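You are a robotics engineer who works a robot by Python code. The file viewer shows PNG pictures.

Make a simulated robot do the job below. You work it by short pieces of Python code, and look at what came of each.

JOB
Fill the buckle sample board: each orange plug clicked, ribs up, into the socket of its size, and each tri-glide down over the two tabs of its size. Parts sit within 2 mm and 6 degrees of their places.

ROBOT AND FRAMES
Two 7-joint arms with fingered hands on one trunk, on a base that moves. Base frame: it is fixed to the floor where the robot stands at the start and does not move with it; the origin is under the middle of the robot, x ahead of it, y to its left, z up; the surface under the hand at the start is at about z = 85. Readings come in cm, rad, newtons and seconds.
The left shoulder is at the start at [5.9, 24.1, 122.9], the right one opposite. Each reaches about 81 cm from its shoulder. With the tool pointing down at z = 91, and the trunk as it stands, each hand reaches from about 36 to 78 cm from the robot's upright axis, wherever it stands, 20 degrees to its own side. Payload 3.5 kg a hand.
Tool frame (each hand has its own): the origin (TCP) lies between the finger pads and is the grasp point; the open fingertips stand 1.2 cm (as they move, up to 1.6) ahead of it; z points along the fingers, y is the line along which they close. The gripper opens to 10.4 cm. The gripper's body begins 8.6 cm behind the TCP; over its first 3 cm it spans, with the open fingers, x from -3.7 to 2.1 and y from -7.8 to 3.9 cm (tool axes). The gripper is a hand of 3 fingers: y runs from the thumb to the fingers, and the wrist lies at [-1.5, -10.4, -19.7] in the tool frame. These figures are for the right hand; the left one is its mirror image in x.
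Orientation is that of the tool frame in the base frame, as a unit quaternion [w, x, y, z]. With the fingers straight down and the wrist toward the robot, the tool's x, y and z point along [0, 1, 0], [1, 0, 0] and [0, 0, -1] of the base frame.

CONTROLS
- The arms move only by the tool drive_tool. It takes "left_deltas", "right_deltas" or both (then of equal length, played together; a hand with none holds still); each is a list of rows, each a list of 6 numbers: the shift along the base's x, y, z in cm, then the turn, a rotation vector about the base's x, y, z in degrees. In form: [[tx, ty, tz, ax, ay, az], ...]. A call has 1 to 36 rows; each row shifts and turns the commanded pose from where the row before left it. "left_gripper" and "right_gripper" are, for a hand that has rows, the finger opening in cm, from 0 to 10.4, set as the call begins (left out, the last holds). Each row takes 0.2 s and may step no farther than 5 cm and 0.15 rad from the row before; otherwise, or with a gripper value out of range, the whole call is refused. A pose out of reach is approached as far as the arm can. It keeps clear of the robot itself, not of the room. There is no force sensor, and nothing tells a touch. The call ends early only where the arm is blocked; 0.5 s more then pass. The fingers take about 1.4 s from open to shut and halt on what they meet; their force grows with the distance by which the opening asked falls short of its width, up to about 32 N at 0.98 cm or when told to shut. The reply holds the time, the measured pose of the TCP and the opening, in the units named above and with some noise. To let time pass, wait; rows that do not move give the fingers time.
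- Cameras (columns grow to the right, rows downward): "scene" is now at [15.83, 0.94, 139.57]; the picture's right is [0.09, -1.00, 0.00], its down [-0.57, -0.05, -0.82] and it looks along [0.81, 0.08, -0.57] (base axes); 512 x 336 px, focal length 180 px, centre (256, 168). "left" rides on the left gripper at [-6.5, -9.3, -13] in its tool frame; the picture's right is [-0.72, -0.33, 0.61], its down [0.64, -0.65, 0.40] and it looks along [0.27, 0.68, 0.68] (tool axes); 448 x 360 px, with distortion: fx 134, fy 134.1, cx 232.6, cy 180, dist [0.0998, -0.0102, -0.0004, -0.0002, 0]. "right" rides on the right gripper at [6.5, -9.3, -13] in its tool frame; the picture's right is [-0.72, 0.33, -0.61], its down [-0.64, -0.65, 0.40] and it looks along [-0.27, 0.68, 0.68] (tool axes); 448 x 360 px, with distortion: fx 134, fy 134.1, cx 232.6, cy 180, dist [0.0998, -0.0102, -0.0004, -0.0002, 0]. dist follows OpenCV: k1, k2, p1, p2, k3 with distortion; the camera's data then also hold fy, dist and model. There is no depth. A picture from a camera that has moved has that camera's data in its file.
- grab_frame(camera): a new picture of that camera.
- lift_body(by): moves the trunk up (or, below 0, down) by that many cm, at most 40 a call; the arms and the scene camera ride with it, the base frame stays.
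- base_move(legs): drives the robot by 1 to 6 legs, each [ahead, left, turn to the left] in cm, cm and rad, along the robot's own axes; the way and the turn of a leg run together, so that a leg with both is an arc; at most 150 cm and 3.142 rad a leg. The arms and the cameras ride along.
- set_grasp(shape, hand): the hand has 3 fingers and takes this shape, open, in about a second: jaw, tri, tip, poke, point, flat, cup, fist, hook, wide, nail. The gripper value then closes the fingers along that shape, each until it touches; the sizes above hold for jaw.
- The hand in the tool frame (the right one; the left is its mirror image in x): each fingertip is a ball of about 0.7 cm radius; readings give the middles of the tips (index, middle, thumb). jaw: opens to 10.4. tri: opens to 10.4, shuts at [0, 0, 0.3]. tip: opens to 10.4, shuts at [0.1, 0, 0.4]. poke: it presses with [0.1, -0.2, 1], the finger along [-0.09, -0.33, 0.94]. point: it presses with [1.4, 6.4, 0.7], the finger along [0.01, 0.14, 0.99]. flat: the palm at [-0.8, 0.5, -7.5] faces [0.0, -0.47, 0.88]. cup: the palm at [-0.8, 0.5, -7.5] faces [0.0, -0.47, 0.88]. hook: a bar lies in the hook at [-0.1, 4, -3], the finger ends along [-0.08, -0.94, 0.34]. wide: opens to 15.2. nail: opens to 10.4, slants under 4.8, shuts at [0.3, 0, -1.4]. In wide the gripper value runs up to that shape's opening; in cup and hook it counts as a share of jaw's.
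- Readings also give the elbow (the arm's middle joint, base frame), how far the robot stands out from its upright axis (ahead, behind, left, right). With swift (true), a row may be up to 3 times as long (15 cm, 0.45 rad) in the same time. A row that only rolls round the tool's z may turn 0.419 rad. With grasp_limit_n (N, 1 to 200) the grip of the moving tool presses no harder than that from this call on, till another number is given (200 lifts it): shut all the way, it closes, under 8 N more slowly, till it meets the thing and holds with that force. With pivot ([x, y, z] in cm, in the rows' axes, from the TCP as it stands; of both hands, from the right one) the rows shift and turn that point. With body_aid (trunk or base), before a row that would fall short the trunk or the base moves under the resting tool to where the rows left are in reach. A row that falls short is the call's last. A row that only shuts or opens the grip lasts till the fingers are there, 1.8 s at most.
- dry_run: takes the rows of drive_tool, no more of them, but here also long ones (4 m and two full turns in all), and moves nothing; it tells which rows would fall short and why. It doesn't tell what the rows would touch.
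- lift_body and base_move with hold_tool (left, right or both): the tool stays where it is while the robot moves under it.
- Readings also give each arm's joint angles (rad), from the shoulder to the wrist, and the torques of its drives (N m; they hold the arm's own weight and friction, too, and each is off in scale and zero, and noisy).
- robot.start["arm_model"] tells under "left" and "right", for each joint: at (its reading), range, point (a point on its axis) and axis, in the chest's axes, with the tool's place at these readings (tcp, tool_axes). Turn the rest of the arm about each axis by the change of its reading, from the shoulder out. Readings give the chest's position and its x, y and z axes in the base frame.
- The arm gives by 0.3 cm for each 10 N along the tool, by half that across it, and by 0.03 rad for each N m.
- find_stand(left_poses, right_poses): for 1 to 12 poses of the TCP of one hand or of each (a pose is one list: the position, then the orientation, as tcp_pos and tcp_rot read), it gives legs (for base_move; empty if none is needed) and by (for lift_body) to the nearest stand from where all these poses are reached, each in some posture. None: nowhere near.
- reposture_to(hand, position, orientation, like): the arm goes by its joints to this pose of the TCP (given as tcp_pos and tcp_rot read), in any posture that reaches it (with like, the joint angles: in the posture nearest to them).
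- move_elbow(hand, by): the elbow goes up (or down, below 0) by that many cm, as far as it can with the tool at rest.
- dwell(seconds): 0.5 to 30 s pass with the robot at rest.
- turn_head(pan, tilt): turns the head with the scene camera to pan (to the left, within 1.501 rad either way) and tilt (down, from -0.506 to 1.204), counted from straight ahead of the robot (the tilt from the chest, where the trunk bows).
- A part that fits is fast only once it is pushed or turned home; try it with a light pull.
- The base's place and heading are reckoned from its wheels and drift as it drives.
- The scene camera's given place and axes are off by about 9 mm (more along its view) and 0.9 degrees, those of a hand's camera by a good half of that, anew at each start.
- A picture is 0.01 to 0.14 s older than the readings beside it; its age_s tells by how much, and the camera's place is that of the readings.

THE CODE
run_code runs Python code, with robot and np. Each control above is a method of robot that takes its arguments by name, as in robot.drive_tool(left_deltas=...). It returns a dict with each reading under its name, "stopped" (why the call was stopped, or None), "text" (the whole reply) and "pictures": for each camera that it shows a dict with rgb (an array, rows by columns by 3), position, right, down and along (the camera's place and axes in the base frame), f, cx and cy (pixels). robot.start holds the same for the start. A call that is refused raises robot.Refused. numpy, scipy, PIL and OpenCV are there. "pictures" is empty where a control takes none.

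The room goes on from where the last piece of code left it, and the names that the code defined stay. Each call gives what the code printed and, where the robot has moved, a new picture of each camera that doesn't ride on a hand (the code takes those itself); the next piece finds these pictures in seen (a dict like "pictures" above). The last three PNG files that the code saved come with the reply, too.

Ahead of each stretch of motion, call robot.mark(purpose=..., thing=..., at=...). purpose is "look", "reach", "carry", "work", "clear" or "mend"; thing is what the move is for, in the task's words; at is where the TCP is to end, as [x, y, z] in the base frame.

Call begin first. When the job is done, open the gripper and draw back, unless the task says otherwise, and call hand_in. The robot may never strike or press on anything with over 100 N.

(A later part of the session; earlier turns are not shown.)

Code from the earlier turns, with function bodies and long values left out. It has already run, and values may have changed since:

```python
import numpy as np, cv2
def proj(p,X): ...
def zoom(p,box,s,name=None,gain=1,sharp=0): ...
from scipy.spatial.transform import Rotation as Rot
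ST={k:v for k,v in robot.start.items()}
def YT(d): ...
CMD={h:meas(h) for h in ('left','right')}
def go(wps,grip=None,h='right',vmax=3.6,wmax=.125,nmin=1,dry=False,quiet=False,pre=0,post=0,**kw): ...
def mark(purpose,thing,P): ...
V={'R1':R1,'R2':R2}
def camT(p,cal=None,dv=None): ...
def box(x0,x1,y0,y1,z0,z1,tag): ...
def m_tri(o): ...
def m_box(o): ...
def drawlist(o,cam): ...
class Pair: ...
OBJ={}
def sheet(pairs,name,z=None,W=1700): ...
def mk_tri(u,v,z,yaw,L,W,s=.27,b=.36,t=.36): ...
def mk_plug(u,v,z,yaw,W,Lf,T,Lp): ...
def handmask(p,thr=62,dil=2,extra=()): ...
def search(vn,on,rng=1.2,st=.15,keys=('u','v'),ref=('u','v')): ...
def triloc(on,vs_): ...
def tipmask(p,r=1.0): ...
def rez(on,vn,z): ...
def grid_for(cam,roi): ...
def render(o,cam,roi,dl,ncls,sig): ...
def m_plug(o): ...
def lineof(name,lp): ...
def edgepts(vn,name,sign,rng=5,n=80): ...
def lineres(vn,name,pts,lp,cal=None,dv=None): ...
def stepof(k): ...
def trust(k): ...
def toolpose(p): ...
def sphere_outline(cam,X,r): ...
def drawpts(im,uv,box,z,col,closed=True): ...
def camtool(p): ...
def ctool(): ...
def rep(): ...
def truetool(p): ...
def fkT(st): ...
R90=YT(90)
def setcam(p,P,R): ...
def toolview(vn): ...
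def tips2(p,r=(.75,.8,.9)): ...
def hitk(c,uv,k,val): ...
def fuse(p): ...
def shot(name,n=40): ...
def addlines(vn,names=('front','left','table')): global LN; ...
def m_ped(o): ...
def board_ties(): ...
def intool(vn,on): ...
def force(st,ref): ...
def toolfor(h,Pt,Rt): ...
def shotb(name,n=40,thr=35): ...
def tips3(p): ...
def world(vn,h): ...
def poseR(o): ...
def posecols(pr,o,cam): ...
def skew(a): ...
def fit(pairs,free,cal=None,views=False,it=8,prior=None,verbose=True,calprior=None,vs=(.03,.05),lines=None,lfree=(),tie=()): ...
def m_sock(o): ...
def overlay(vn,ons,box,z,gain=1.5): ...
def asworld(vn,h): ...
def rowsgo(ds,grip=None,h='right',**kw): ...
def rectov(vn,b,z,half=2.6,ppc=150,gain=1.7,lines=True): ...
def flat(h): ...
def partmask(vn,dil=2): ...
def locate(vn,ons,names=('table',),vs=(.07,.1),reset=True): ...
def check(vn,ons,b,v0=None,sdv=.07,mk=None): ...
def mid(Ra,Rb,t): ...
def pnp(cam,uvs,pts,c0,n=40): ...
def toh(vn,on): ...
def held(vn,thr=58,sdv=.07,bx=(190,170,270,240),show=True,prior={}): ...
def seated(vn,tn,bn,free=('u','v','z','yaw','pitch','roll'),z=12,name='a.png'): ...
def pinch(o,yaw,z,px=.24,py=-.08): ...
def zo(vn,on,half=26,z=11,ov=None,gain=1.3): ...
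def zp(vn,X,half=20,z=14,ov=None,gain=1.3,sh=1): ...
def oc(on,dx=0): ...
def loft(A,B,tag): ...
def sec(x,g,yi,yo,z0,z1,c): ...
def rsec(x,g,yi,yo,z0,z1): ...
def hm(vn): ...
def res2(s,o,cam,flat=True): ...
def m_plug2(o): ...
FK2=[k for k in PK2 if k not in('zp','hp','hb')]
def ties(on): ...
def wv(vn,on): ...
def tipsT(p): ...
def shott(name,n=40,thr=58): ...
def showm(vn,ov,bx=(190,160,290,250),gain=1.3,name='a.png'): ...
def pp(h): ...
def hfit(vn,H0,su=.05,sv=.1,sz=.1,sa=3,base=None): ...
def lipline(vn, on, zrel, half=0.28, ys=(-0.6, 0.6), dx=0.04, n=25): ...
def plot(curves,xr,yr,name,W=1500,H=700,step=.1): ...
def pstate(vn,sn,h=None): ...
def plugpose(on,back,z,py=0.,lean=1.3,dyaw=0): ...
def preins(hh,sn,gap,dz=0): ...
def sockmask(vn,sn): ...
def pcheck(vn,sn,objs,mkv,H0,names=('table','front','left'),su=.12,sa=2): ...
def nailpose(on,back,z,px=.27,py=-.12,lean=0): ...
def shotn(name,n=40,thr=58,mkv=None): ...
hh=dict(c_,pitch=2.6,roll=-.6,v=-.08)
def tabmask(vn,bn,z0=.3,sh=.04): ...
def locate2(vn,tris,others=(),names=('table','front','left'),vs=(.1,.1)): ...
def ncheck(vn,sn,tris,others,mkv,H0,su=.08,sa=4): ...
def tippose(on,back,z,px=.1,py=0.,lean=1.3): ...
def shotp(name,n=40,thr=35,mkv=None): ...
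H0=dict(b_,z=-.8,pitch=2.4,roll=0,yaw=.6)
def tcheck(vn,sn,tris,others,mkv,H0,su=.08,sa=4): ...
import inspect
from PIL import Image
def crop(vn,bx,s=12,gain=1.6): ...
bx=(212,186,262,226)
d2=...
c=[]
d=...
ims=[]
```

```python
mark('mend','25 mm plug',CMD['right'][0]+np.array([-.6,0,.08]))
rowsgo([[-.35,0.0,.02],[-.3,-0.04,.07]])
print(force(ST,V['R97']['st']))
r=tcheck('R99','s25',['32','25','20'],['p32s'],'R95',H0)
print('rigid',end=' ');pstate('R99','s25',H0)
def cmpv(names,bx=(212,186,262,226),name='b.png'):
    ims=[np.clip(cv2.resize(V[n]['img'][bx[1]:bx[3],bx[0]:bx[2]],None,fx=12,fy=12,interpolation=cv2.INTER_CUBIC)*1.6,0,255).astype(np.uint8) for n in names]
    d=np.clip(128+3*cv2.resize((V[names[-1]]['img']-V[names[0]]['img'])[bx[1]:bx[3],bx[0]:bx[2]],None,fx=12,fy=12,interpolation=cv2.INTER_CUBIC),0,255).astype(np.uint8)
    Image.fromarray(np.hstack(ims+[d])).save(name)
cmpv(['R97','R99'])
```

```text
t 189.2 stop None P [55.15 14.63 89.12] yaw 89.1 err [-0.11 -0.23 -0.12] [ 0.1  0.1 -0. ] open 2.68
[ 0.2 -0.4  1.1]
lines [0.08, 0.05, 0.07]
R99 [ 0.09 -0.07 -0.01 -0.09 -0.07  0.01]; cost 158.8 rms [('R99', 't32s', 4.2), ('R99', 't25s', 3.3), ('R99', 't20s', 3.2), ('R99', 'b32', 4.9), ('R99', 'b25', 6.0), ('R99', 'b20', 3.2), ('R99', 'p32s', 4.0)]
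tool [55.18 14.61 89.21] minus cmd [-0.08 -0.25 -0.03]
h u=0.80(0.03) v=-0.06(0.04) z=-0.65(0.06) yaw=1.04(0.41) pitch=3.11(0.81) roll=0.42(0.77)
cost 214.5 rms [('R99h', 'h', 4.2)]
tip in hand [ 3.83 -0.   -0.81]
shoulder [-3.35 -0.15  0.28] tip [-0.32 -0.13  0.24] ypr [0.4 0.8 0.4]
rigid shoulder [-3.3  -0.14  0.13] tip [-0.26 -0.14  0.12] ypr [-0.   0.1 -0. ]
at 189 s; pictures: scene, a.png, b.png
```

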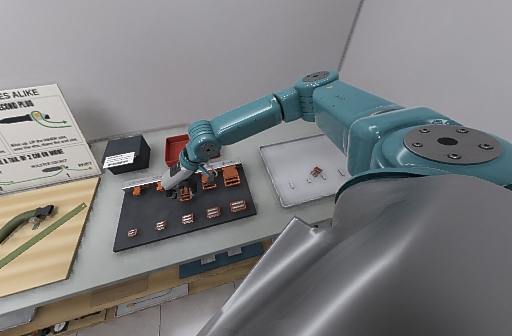

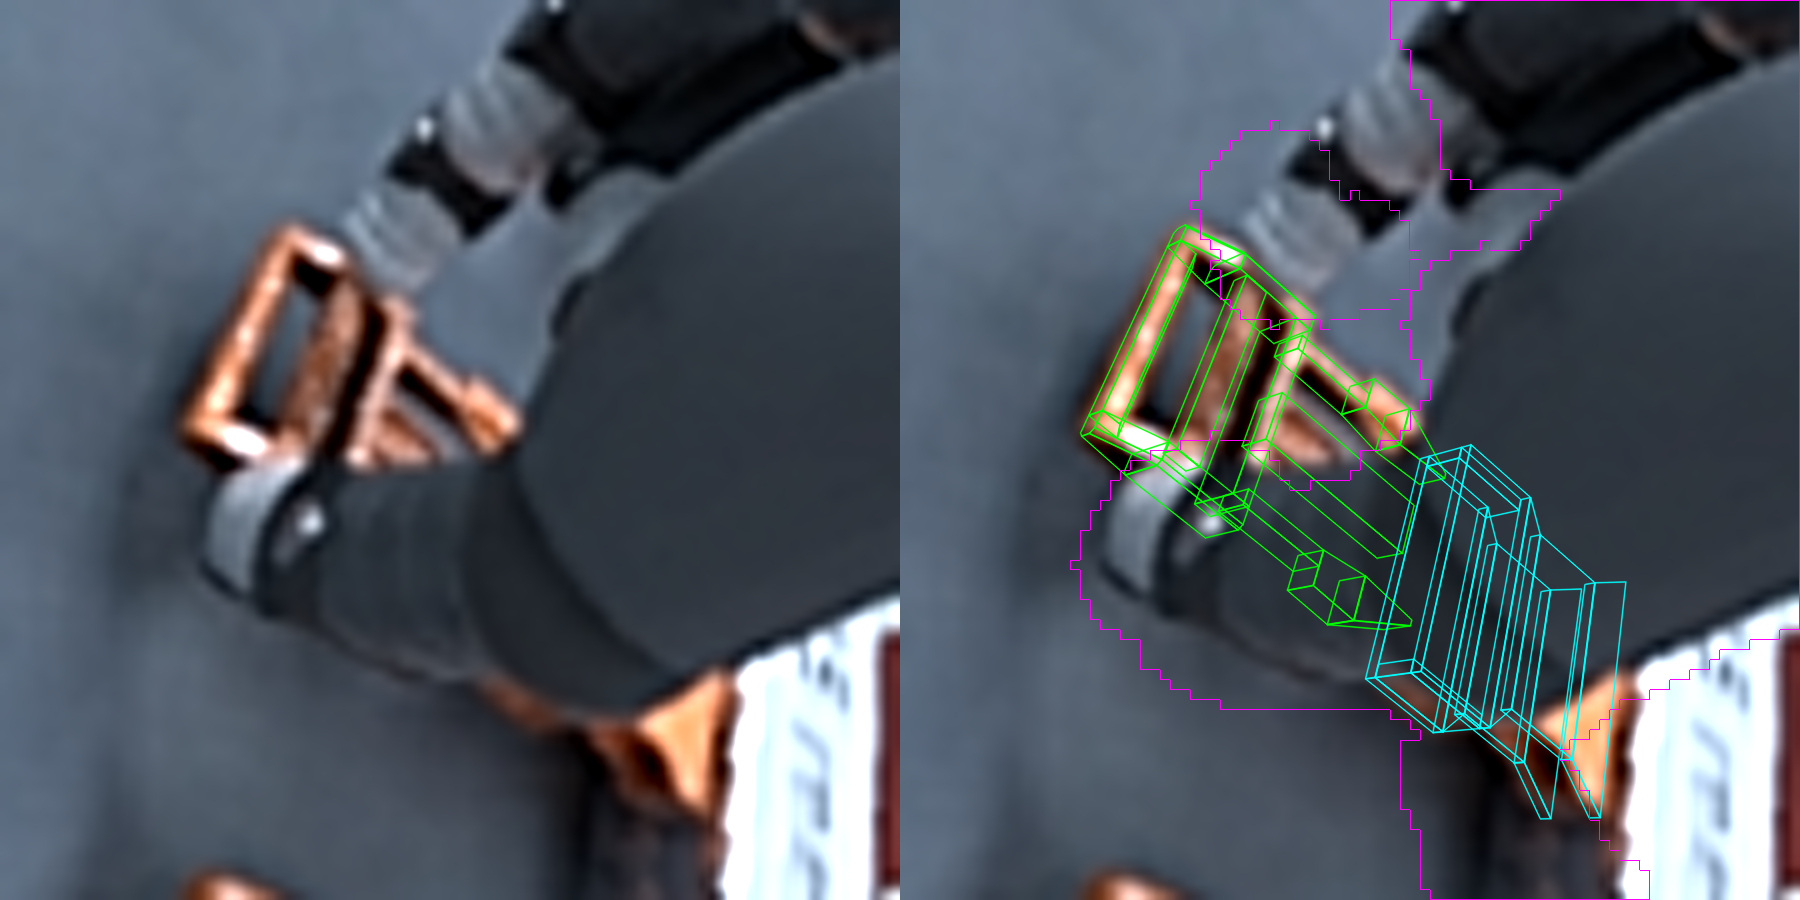

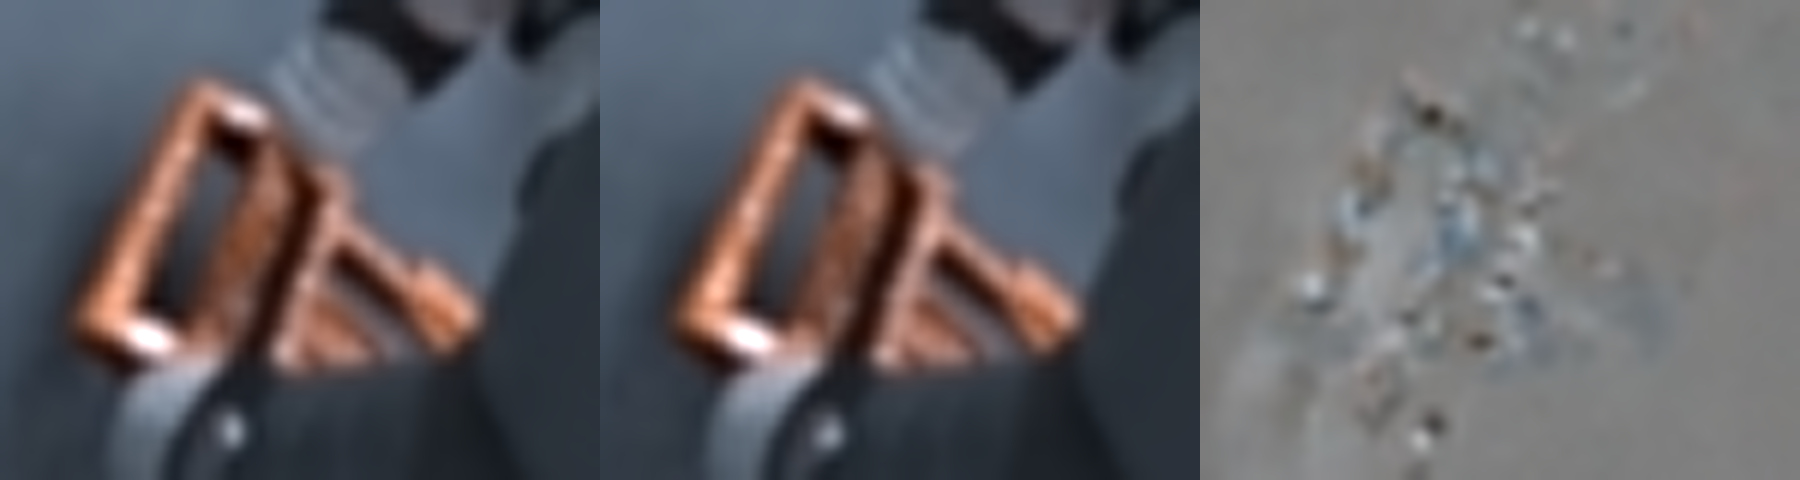

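```python
mark('work','25 mm plug',CMD['right'][0]+np.array([3.6,0,0]))
rowsgo([[.25,0.07,0],[.25,0.02,0],[.22,0,0]])
print(force(ST,V['R97']['st']))
r=tcheck('R100','s25',['32','25','20'],['p32s'],'R95',H0)
print('rigid',end=' ');pstate('R100','s25',H0)
cmpv(['R99','R100'])
```

```text
t 190.0 stop None P [55.82 14.87 89.09] yaw 89.1 err [-0.16 -0.08 -0.15] [ 0.1  0.2 -0. ] open 2.68
[ 0.1 -1.4  1.3]
lines [0.06, 0.04, 0.06]
R100 [ 0.04 -0.08 -0.05 -0.09 -0.06  0.03]; cost 186.9 rms [('R100', 't32s', 4.4), ('R100', 't25s', 3.6), ('R100', 't20s', 3.3), ('R100', 'b32', 5.7), ('R100', 'b25', 5.8), ('R100', 'b20', 3.1), ('R100', 'p32s', 4.1)]
tool [55.76 14.77 89.17] minus cmd [-0.22 -0.17 -0.07]
h u=0.81(0.03) v=-0.05(0.04) z=-0.67(0.06) yaw=0.95(0.40) pitch=2.77(0.83) roll=0.11(0.77)
cost 222.1 rms [('R100h', 'h', 4.3)]
tip in hand [ 3.84  0.   -0.81]
shoulder [-2.77  0.03  0.22] tip [0.27 0.04 0.19] ypr [0.3 0.6 0.1]
rigid shoulder [-2.72  0.03  0.09] tip [0.32 0.03 0.08] ypr [-0.   0.2 -0. ]
at 190 s; pictures: scene, a.png, b.png
```

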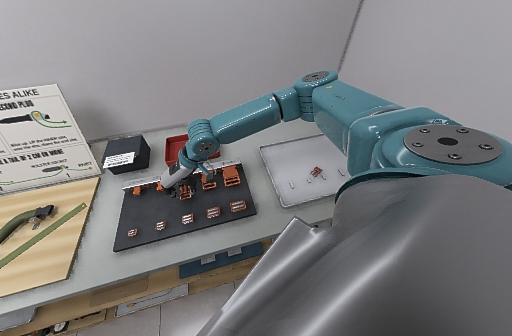

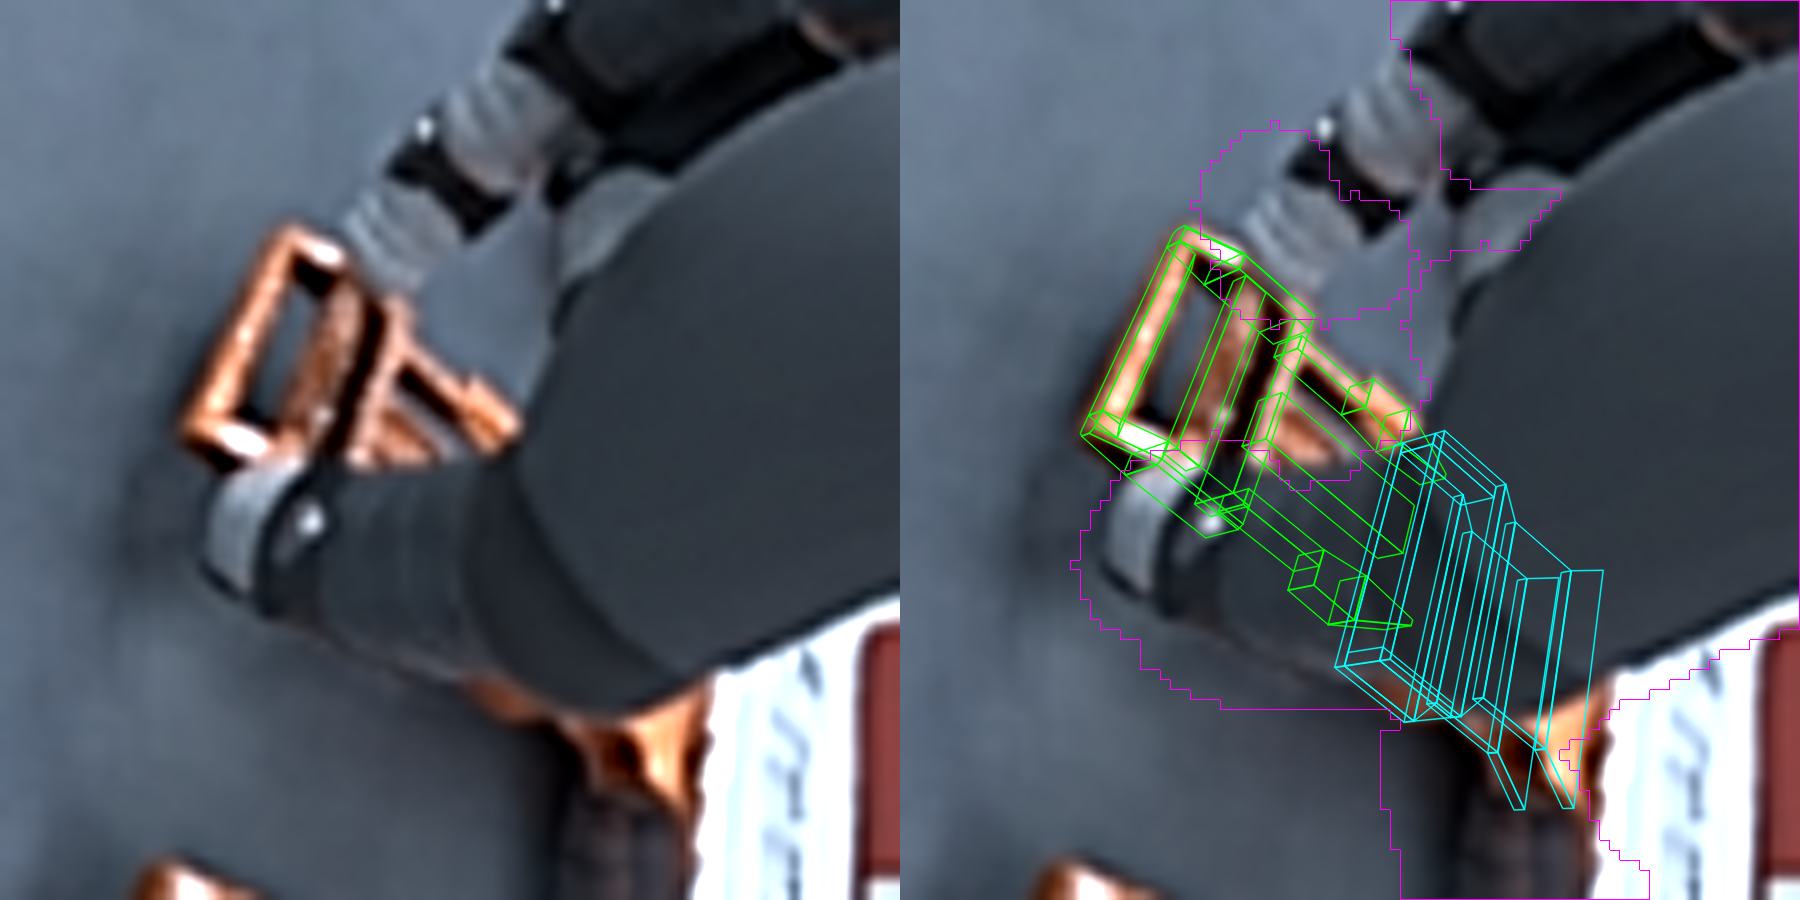

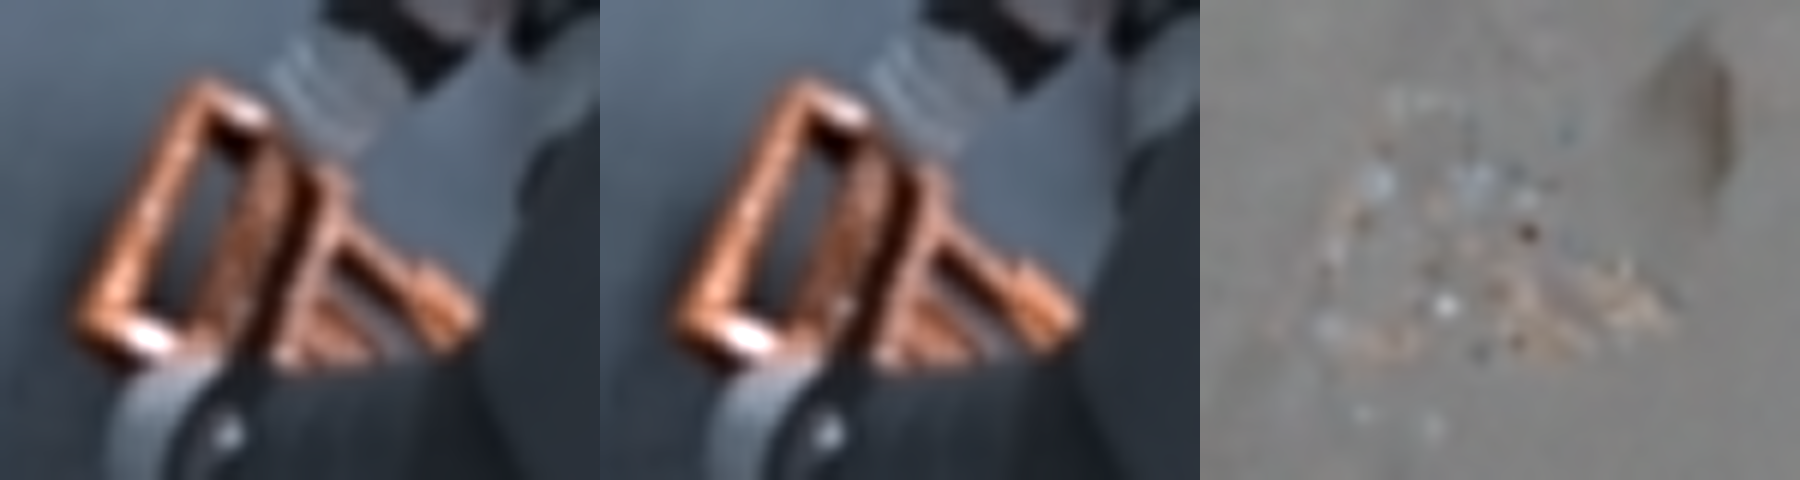

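```python
mark('work','25 mm plug',CMD['right'][0]+np.array([3.3,0,0]))
rowsgo([[.3,0,0],[.5,0,0],[.55,0,0],[.55,0,0],[.55,0,0],[.5,0,0],[.35,0,0]],grip=0,grasp_limit_n=15)
print(force(ST,V['R100']['st']))
r=tcheck('R101','s25',['32','25','20'],['p32s'],'R95',H0,su=.2)
print('rigid',end=' ');pstate('R101','s25',H0)
cmpv(['R100','R101'])
```

```text
t 191.7 stop None P [58.79 14.76 88.96] yaw 89.3 err [-0.49 -0.19 -0.28] [-0.1  0.6  0.2] open 2.58
[-8.2 -1.9 -0.1]
lines [0.05, 0.03, 0.08]
R101 [ 0.   -0.06 -0.1  -0.06 -0.05  0.04]; cost 234.6 rms [('R101', 't32s', 4.6), ('R101', 't25s', 3.1), ('R101', 't20s', 3.4), ('R101', 'b32', 6.7), ('R101', 'b25', 5.1), ('R101', 'b20', 3.8), ('R101', 'p32s', 4.1)]
tool [58.74 14.73 89.07] minus cmd [-0.55 -0.22 -0.16]
h u=0.67(0.03) v=0.03(0.06) z=-0.73(0.08) yaw=0.64(0.63) pitch=1.34(2.29) roll=0.33(1.11)
cost 95.8 rms [('R101h', 'h', 3.6)]
tip in hand [ 3.7   0.07 -0.8 ]
shoulder [0.06 0.08 0.06] tip [3.1  0.09 0.08] ypr [ 0.2 -0.6  0.3]
rigid shoulder [ 0.25  0.   -0.01] tip [ 3.29  0.01 -0.04] ypr [ 0.1  0.5 -0.1]
at 192 s; pictures: scene, a.png, b.png
```

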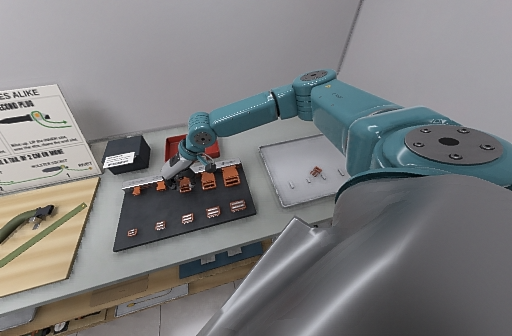

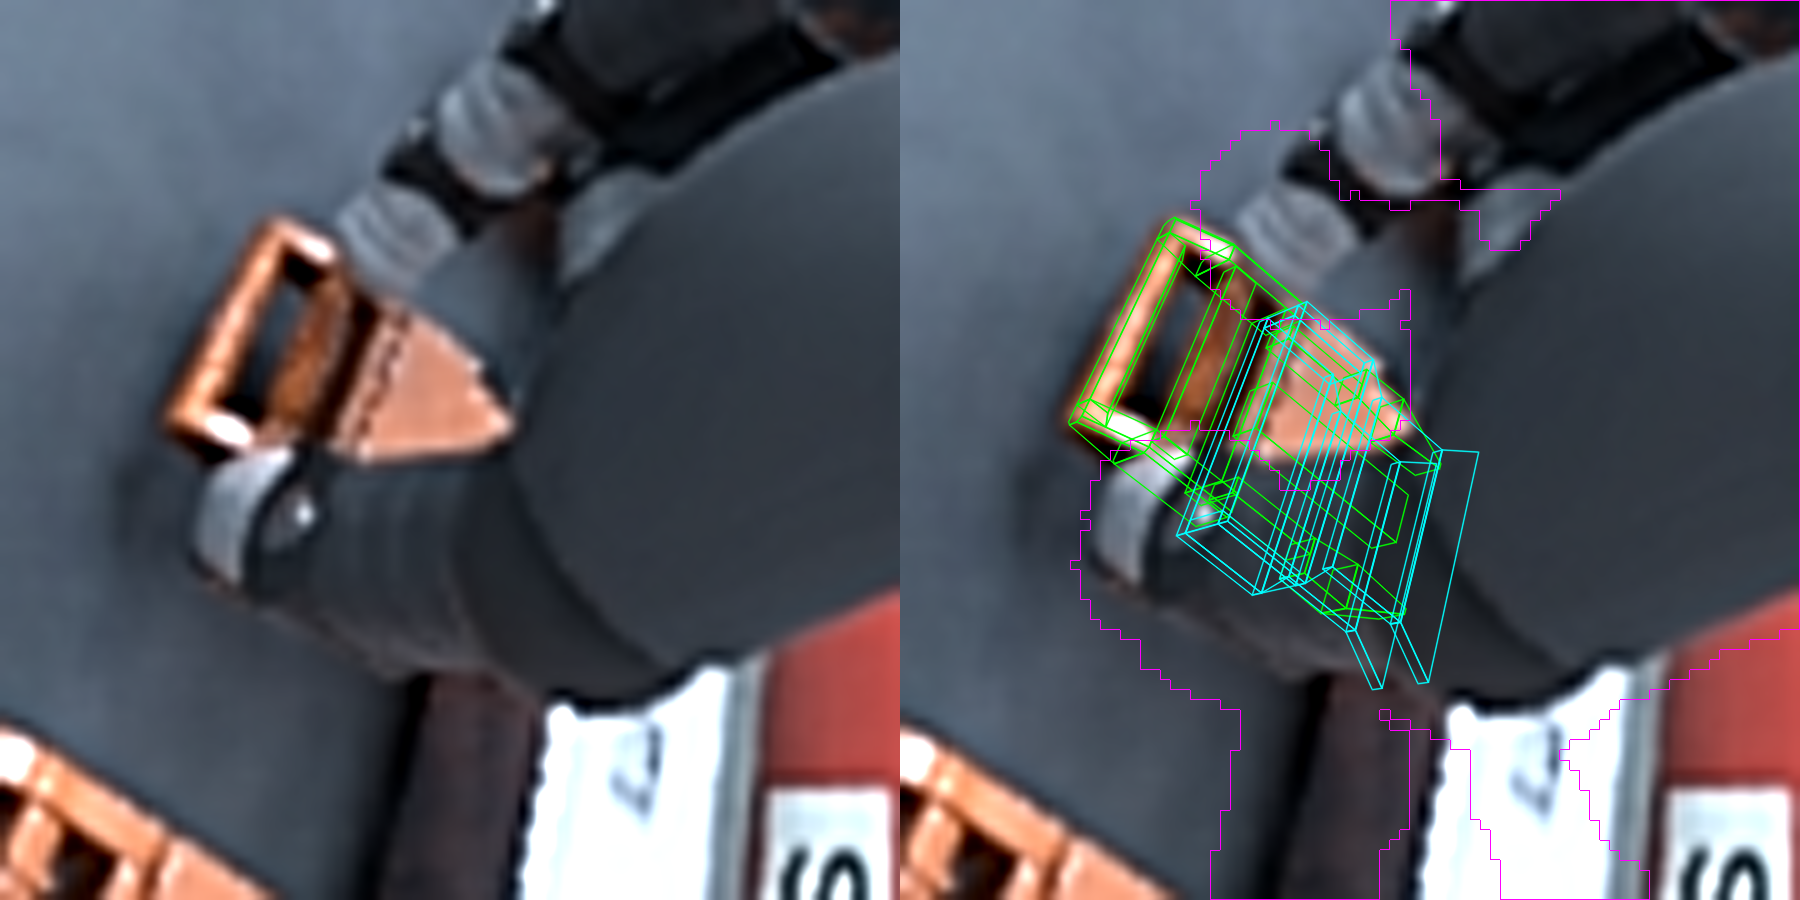

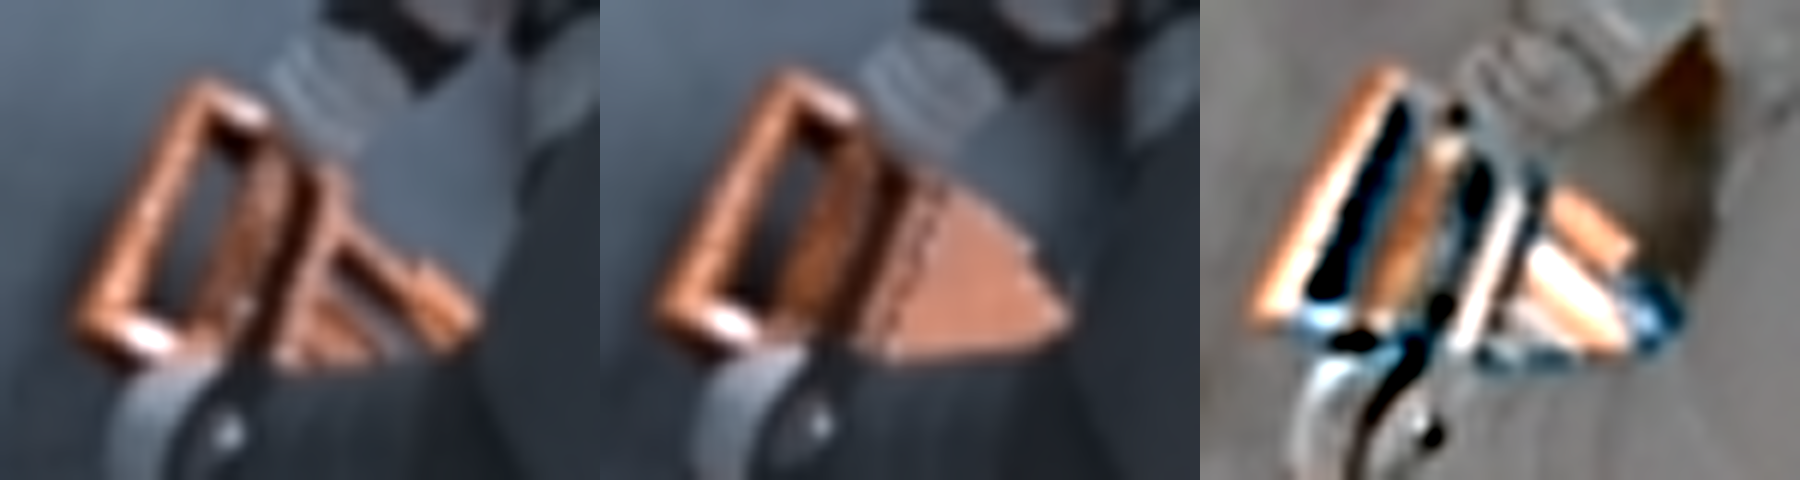

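```python
mark('work','25 mm plug',CMD['right'][0]+np.array([-1.35,0,0]))
rowsgo([[-.5,0,0],[-.5,0,0],[-.4,0,0]])
print(force(ST,V['R99']['st']))
r=tcheck('R102','s25',['32','25','20'],['p32s'],'R95',H0,su=.2)
print('rigid',end=' ');pstate('R102','s25',H0)
cmpv(['R101','R102'])
```

```text
t 192.7 stop None P [58.27 14.75 89.  ] yaw 88.8 err [ 0.39 -0.19 -0.24] [ 0.1 -0.3 -0.4] open 2.48
[ 7.6 -1.3 -2.6]
lines [0.06, 0.05, 0.08]
R102 [ 0.04 -0.06 -0.1  -0.04 -0.13 -0.01]; cost 250.3 rms [('R102', 't32s', 4.7), ('R102', 't25s', 3.2), ('R102', 't20s', 3.2), ('R102', 'b32', 7.1), ('R102', 'b25', 5.5), ('R102', 'b20', 3.3), ('R102', 'p32s', 4.1)]
tool [58.19 14.7  89.12] minus cmd [ 0.3  -0.24 -0.12]
h u=0.59(0.03) v=-0.22(0.05) z=-0.67(0.07) yaw=8.08(0.76) pitch=6.23(0.70) roll=14.20(1.26)
cost 290.1 rms [('R102h', 'h', 5.6)]
tip in hand [ 3.58  0.2  -1.  ]
shoulder [-0.56 -0.21  0.17] tip [ 2.44  0.16 -0.02] ypr [ 7.1  3.6 13.9]
rigid shoulder [-0.29 -0.03  0.05] tip [ 2.75 -0.05  0.06] ypr [-0.4 -0.3  0. ]
at 193 s; pictures: scene, a.png, b.png
```

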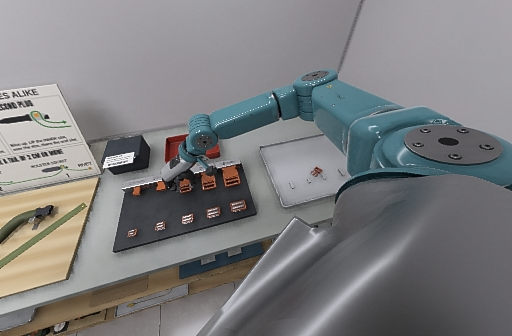

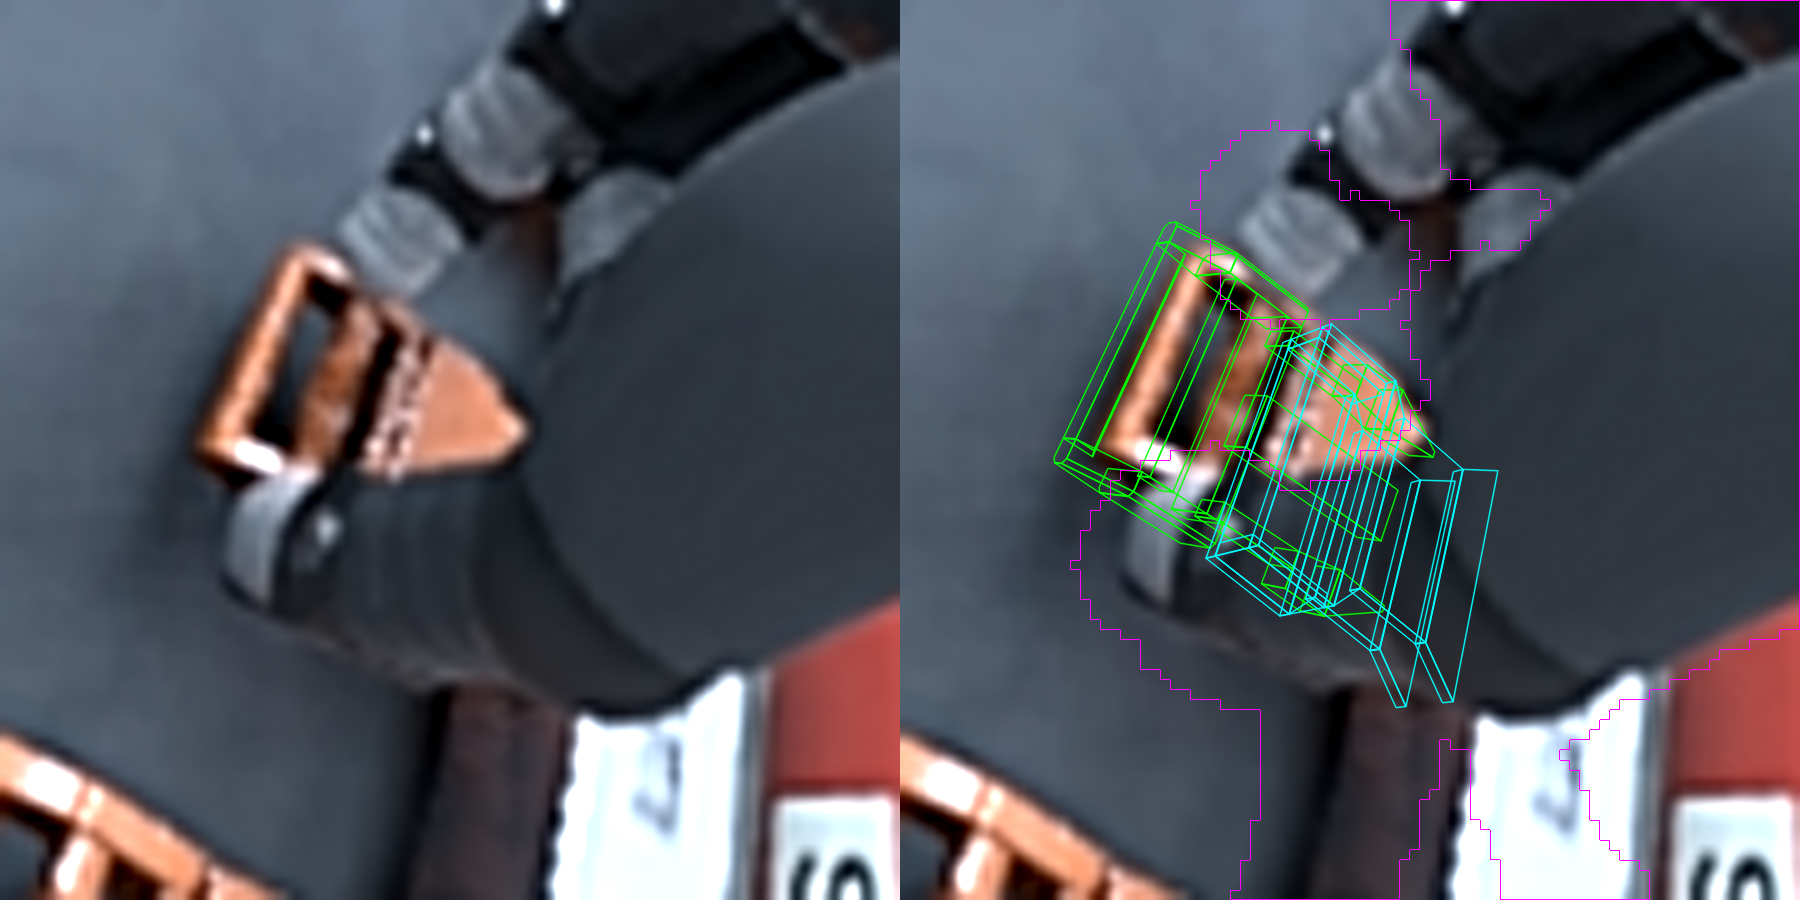

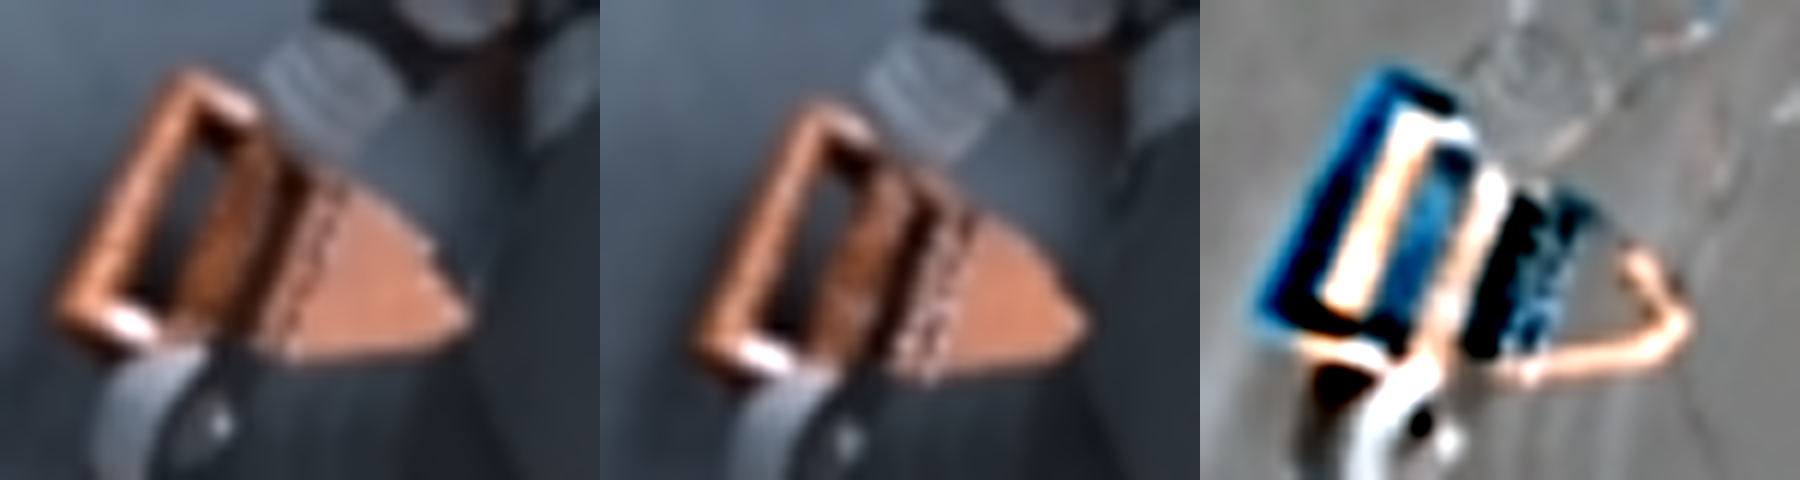

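```python
OBJ['p25s']=dict(OBJ['p25'],u=OBJ['s25']['u']-.03,v=OBJ['s25']['v'],z=OBJ['s25']['z'],yaw=-.28,pitch=0,roll=0)
for vn in ['R92','R93','R94','R95','R96','R100','R101']:
    st=V[vn]['st'];P=np.array(st['right_tcp_pos']);R=Rot.from_quat(np.roll(st['right_tcp_rot'],-1)).as_matrix()
    ft=np.array(st['right_fingertips'],float).reshape(-1,3)
    print(vn,st['right_opening'],st['right_shape'],np.round(ft,2).tolist(),'gap',round(np.linalg.norm(ft[0]-ft[2])-1.4,2))
for k in ['p20','p15','r20','r38','r25','r15','r32']:
    if k in OBJ: print(k,{a:(round(b,2) if isinstance(b,float) else b) for a,b in OBJ[k].items()})
print(ST["right joints allow a turn about the tool's z of"])
Pg,Rg=tippose('p20',1.05,86.6,px=.05,py=-.07,lean=0);print(Pg)
P0,R0=CMD['right']
```

```text
R92 3.98 tip [[0.01, 2.82, 0.35], [-0.89, -0.4, -4.73], [0.06, -2.95, 0.29]] gap 4.37
R93 4.09 tip [[0.01, 2.82, 0.35], [-0.89, -0.4, -4.73], [0.15, -3.0, 0.29]] gap 4.42
R94 3.83 tip [[0.01, 2.82, 0.35], [-0.89, -0.4, -4.73], [-0.14, -2.68, 0.31]] gap 4.1
R95 2.52 tip [[0.0, 1.95, 0.37], [-0.87, -0.43, -5.1], [-0.14, -2.29, 0.31]] gap 2.84
R96 2.68 tip [[0.0, 1.95, 0.37], [-0.92, -0.26, -5.82], [-0.04, -2.24, 0.32]] gap 2.79
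R100 2.68 tip [[-0.05, 2.0, 0.43], [-0.92, -0.26, -5.82], [-0.05, -2.24, 0.17]] gap 2.85
R101 2.58 tip [[0.1, 1.97, 0.46], [-0.92, -0.26, -5.82], [0.11, -2.19, 0.35]] gap 2.76
p20 {'m': 'plug2', 'u': 54.51, 'v': -30.63, 'z': 85.79, 'yaw': 118.59, 'pitch': 2.71, 'roll': 0, 'W': 2.57, 'Lf': 1.89, 'T': 0.62, 's': 0.22, 'fw': 0.26, 'xm': 0.91, 'bm': 0.35, 'be': 0.32, 'Lp': 2.62, 'xs': 1.17, 'ys': 0.94, 'ws': 0.15, 'tp': 0.39, 'yo': 1.24, 'yt': 0.88, 'wc': 0.55, 'Lc': 2.32, 'tc': 0.39, 'zm': 0.29, 'Tr': 0.51, 'zr': -0.09, 'be2': 0.44, 'xk': 1.17, 'yi': 0.77, 'ym': 1.23, 'zt': -0.04, 'zb': -0.37, 'tt': 0.39, 'lam': 4, 'lw': 0.3, 'zp': 0, 'hp': 0, 'hb': 0}
p15 {'m': 'plug2', 'u': 55.67, 'v': -47.76, 'z': 85.76, 'yaw': 23.32, 'pitch': 3.0, 'roll': 0, 'W': 1.91, 'Lf': 1.51, 'T': 0.56, 's': 0.17, 'fw': 0.19, 'xm': 0.71, 'bm': 0.27, 'be': 0.17, 'Lp': 2.15, 'xs': 0.98, 'ys': 0.7, 'ws': 0.12, 'tp': 0.34, 'yo': 0.91, 'yt': 0.64, 'wc': 0.43, 'Lc': 1.89, 'tc': 0.34, 'zm': 0.24, 'Tr': 0.41, 'zr': -0.08, 'be2': 0.34, 'xk': 0.94, 'yi': 0.57, 'ym': 0.91, 'zt': -0.01, 'zb': -0.28, 'tt': 0.34, 'lam': 4, 'lw': 0.3, 'zp': 0, 'hp': 0, 'hb': 0}
r20 {'m': 'box', 'u': 51.51, 'v': -31.84, 'z': 86.15, 'yaw': -0.28, 'W': 1.95, 'L': 0.8, 'h': 0.85, 'orange': False}
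r38 {'m': 'box', 'u': 51.4, 'v': -38.6, 'z': 86.15, 'yaw': -0.28, 'W': 2.9, 'L': 0.8, 'h': 0.75, 'orange': False}
r25 {'m': 'box', 'u': 51.02, 'v': -45.26, 'z': 86.15, 'yaw': 5.9, 'W': 2.26, 'L': 0.84, 'h': 0.85, 'orange': False}
r15 {'m': 'box', 'u': 51.55, 'v': -25.99, 'z': 86.15, 'yaw': -0.28, 'W': 1.65, 'L': 0.8, 'h': 0.85, 'orange': False}
r32 {'m': 'box', 'u': 51.64, 'v': -19.53, 'z': 86.15, 'yaw': -0.28, 'W': 2.6, 'L': 0.8, 'h': 0.85, 'orange': False}
[2.967, -2.793]
[ 54.93045585 -31.53815711  86.6       ]
at 193 s; pictures: none, as the robot has not moved
```

```python
mark('clear','25 mm plug',CMD['right'][0]+np.array([0,0,3]))
rowsgo([[.3,0,0],[0,0,0],[0,0,0],[0,0,.5],[-.2,-.1,1.1],[-.5,-.5,1.4]],grip=3.9,grasp_limit_n=200)
p=shotp('R103',thr=35)
locate2('R103',['32','25','20'],['p32s'])
zoom(p,(150,120,330,340),5,'a.png',1.5,.7);
Pg,Rg=tippose('p20',1.1,86.6,px=.02,py=-.07,lean=0)
Ph=Pg+[0,0,1.6]
go([(np.array([55.5,-8,94.5]),YT(150)),(Ph+[0,1.0,2.6],YT(203)),(Ph,Rg)],dry=True)
```

```text
t 194.4 stop None P [57.31 14.16 92.29] yaw 89.1 err [-0.17 -0.19  0.05] [-0.   0.1 -0. ] open 3.67
lines [0.09, 0.05, 0.08]
R103 [ 0.03 -0.04 -0.04 -0.1  -0.06  0.04]; cost 143.7 rms [('R103', 't32s', 4.4), ('R103', 't25s', 3.7), ('R103', 't20s', 3.2), ('R103', 'b32', 5.6), ('R103', 'b25', 6.0), ('R103', 'b20', 3.2), ('R103', 'p32s', 3.8)]
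tool [57.38 14.2  92.3 ] minus cmd [-0.11 -0.14  0.06]
19 every row is in reach
right fingertips at the last pose, as now bent (base frame): [[60.3, -14.6, 87.7], [61.7, -11.8, 92.9], [64.0, -10.6, 87.8]]
at 194 s; pictures: scene, a.png
```

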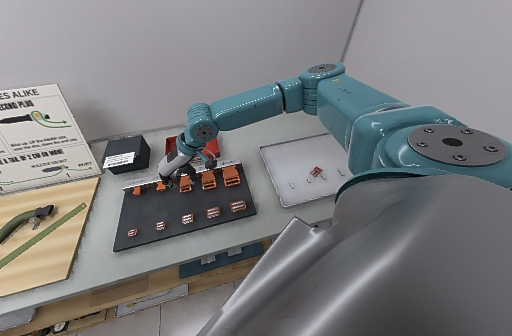

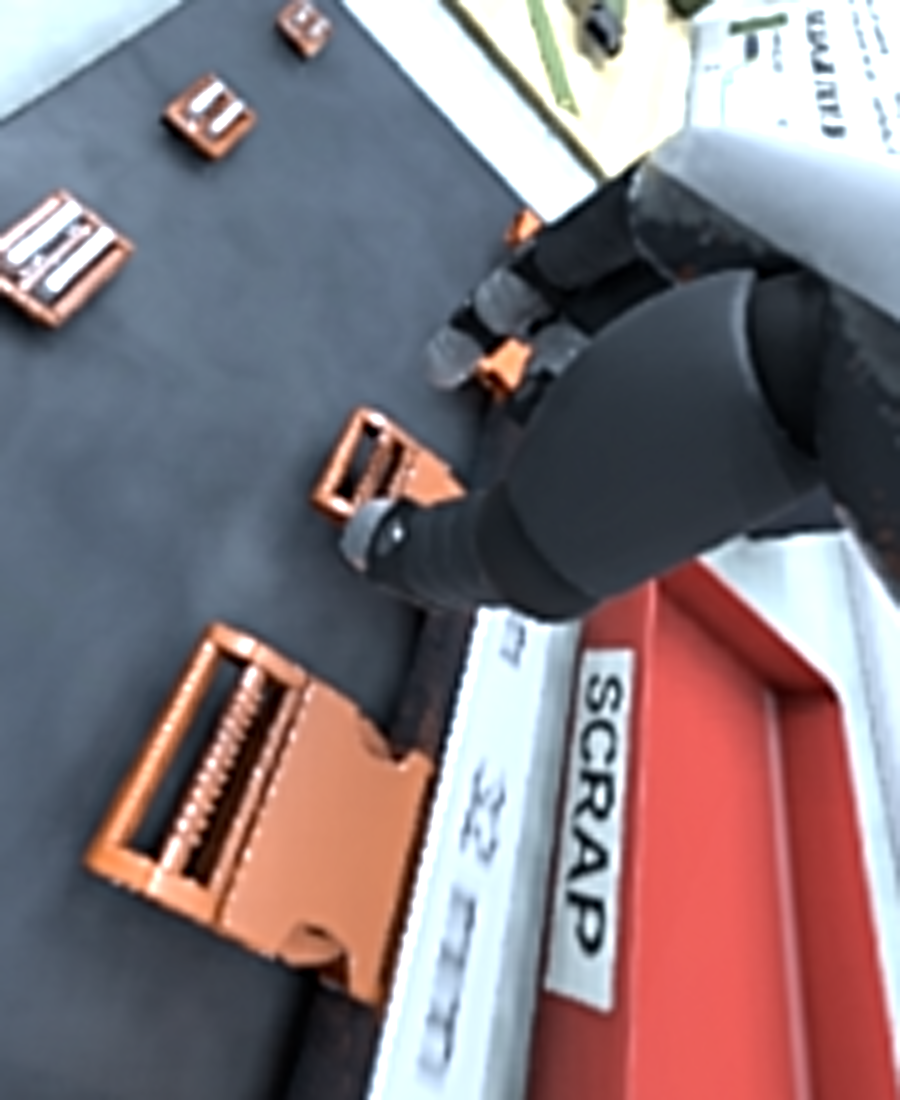

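```python
Pg,Rg=tippose('p20',1.1,86.6,px=.02,py=-.07,lean=0)
Ph=Pg+[0,0,1.3]
mark('reach','20 mm plug',Pg)
go([(np.array([55.5,-8,94.5]),YT(150)),(Ph+[0,1.0,2.6],YT(203)),(Ph,Rg)],grip=2.75,post=1)
p=shotp('R104',thr=58)
print(ST['right_fingertips'])
Image.fromarray(np.hstack([zoom(p,(0,0,448,360),2,None,1.1),cv2.resize(zoom(p,(195,165,285,255),8,None,1.2,.7),(720,720))])).save('a.png')
zoom(V['R103'],(120,230,300,360),6,'b.png',1.5,.7);
```

```text
t 198.6 stop None P [ 55.09 -31.56  87.9 ] yaw -151.4 err [0.12 0.05 0.  ] [ 0.   0.4 -0. ] open 2.7
[[-0.01, 1.98, 0.39], [-0.87, -0.4, -4.72], [-0.01, -2.28, 0.25]]
at 199 s; pictures: scene, a.png, b.png
```

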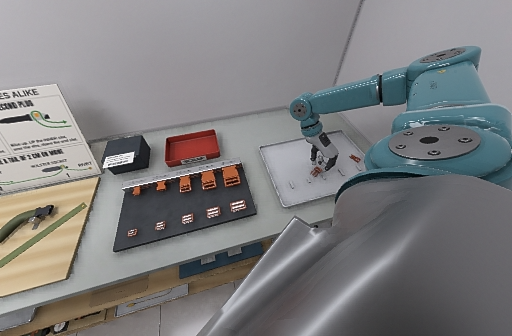

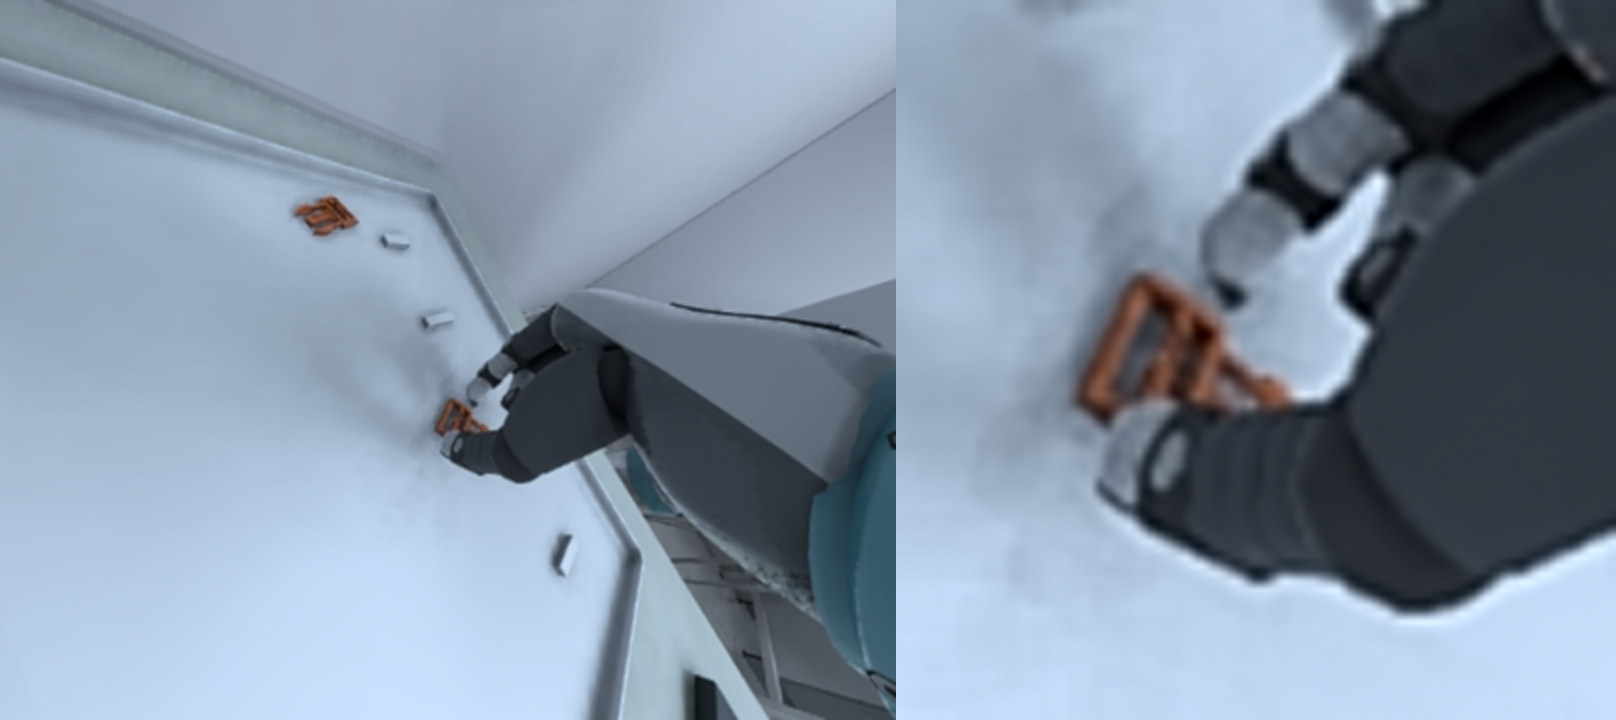

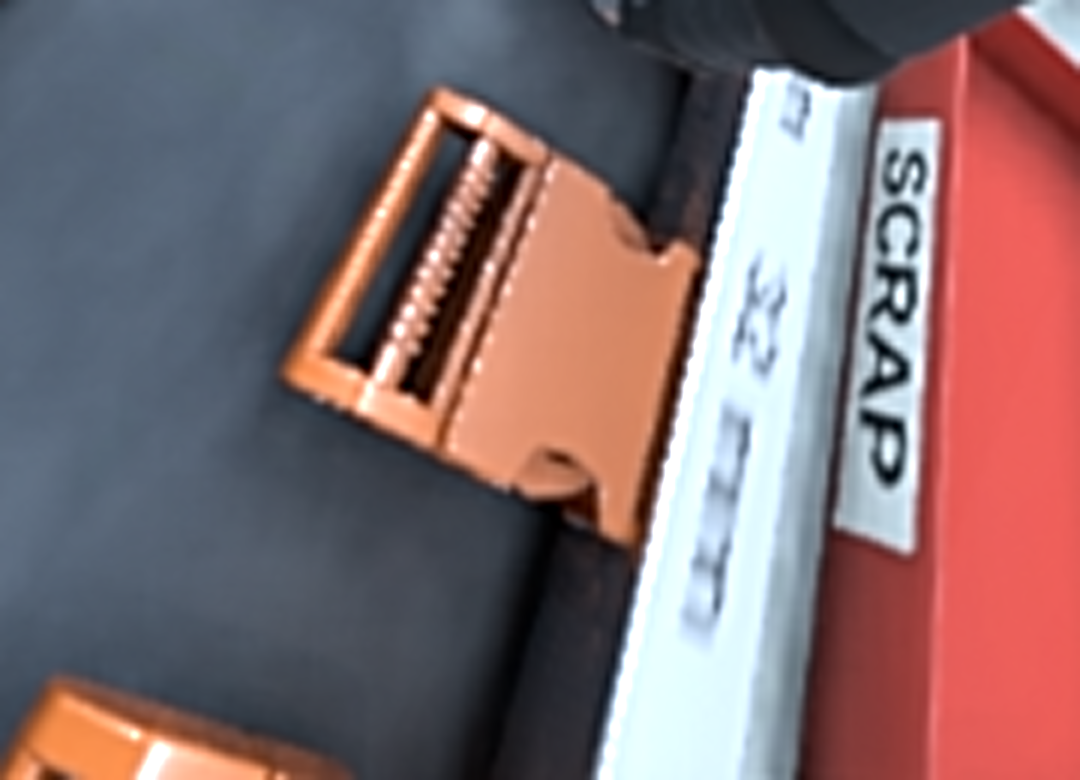

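```python
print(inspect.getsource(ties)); print(FK2)
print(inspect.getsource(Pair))
prs=locate('R104',['p20','p15'],names=('table',))
hh=toh('R104','p20');print({k:round(hh[k],2) for k in ['u','v','z','yaw','pitch','roll']})
showm('R104',[('p20',(0,255,0)),('r20',(255,255,0))],gain=1.3,bx=(200,170,290,260))
```

```text
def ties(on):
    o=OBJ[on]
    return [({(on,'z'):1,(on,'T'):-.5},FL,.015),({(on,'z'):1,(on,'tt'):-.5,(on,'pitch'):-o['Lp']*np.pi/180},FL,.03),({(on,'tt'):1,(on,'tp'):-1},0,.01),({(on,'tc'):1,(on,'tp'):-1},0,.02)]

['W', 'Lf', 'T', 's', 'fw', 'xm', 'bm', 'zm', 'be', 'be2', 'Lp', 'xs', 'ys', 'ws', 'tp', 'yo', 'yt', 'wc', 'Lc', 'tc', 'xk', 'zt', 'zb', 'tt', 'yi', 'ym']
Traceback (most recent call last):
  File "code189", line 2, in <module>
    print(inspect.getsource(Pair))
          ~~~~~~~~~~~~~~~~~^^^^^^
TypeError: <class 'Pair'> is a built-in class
at 199 s; pictures: none, as the robot has not moved
```

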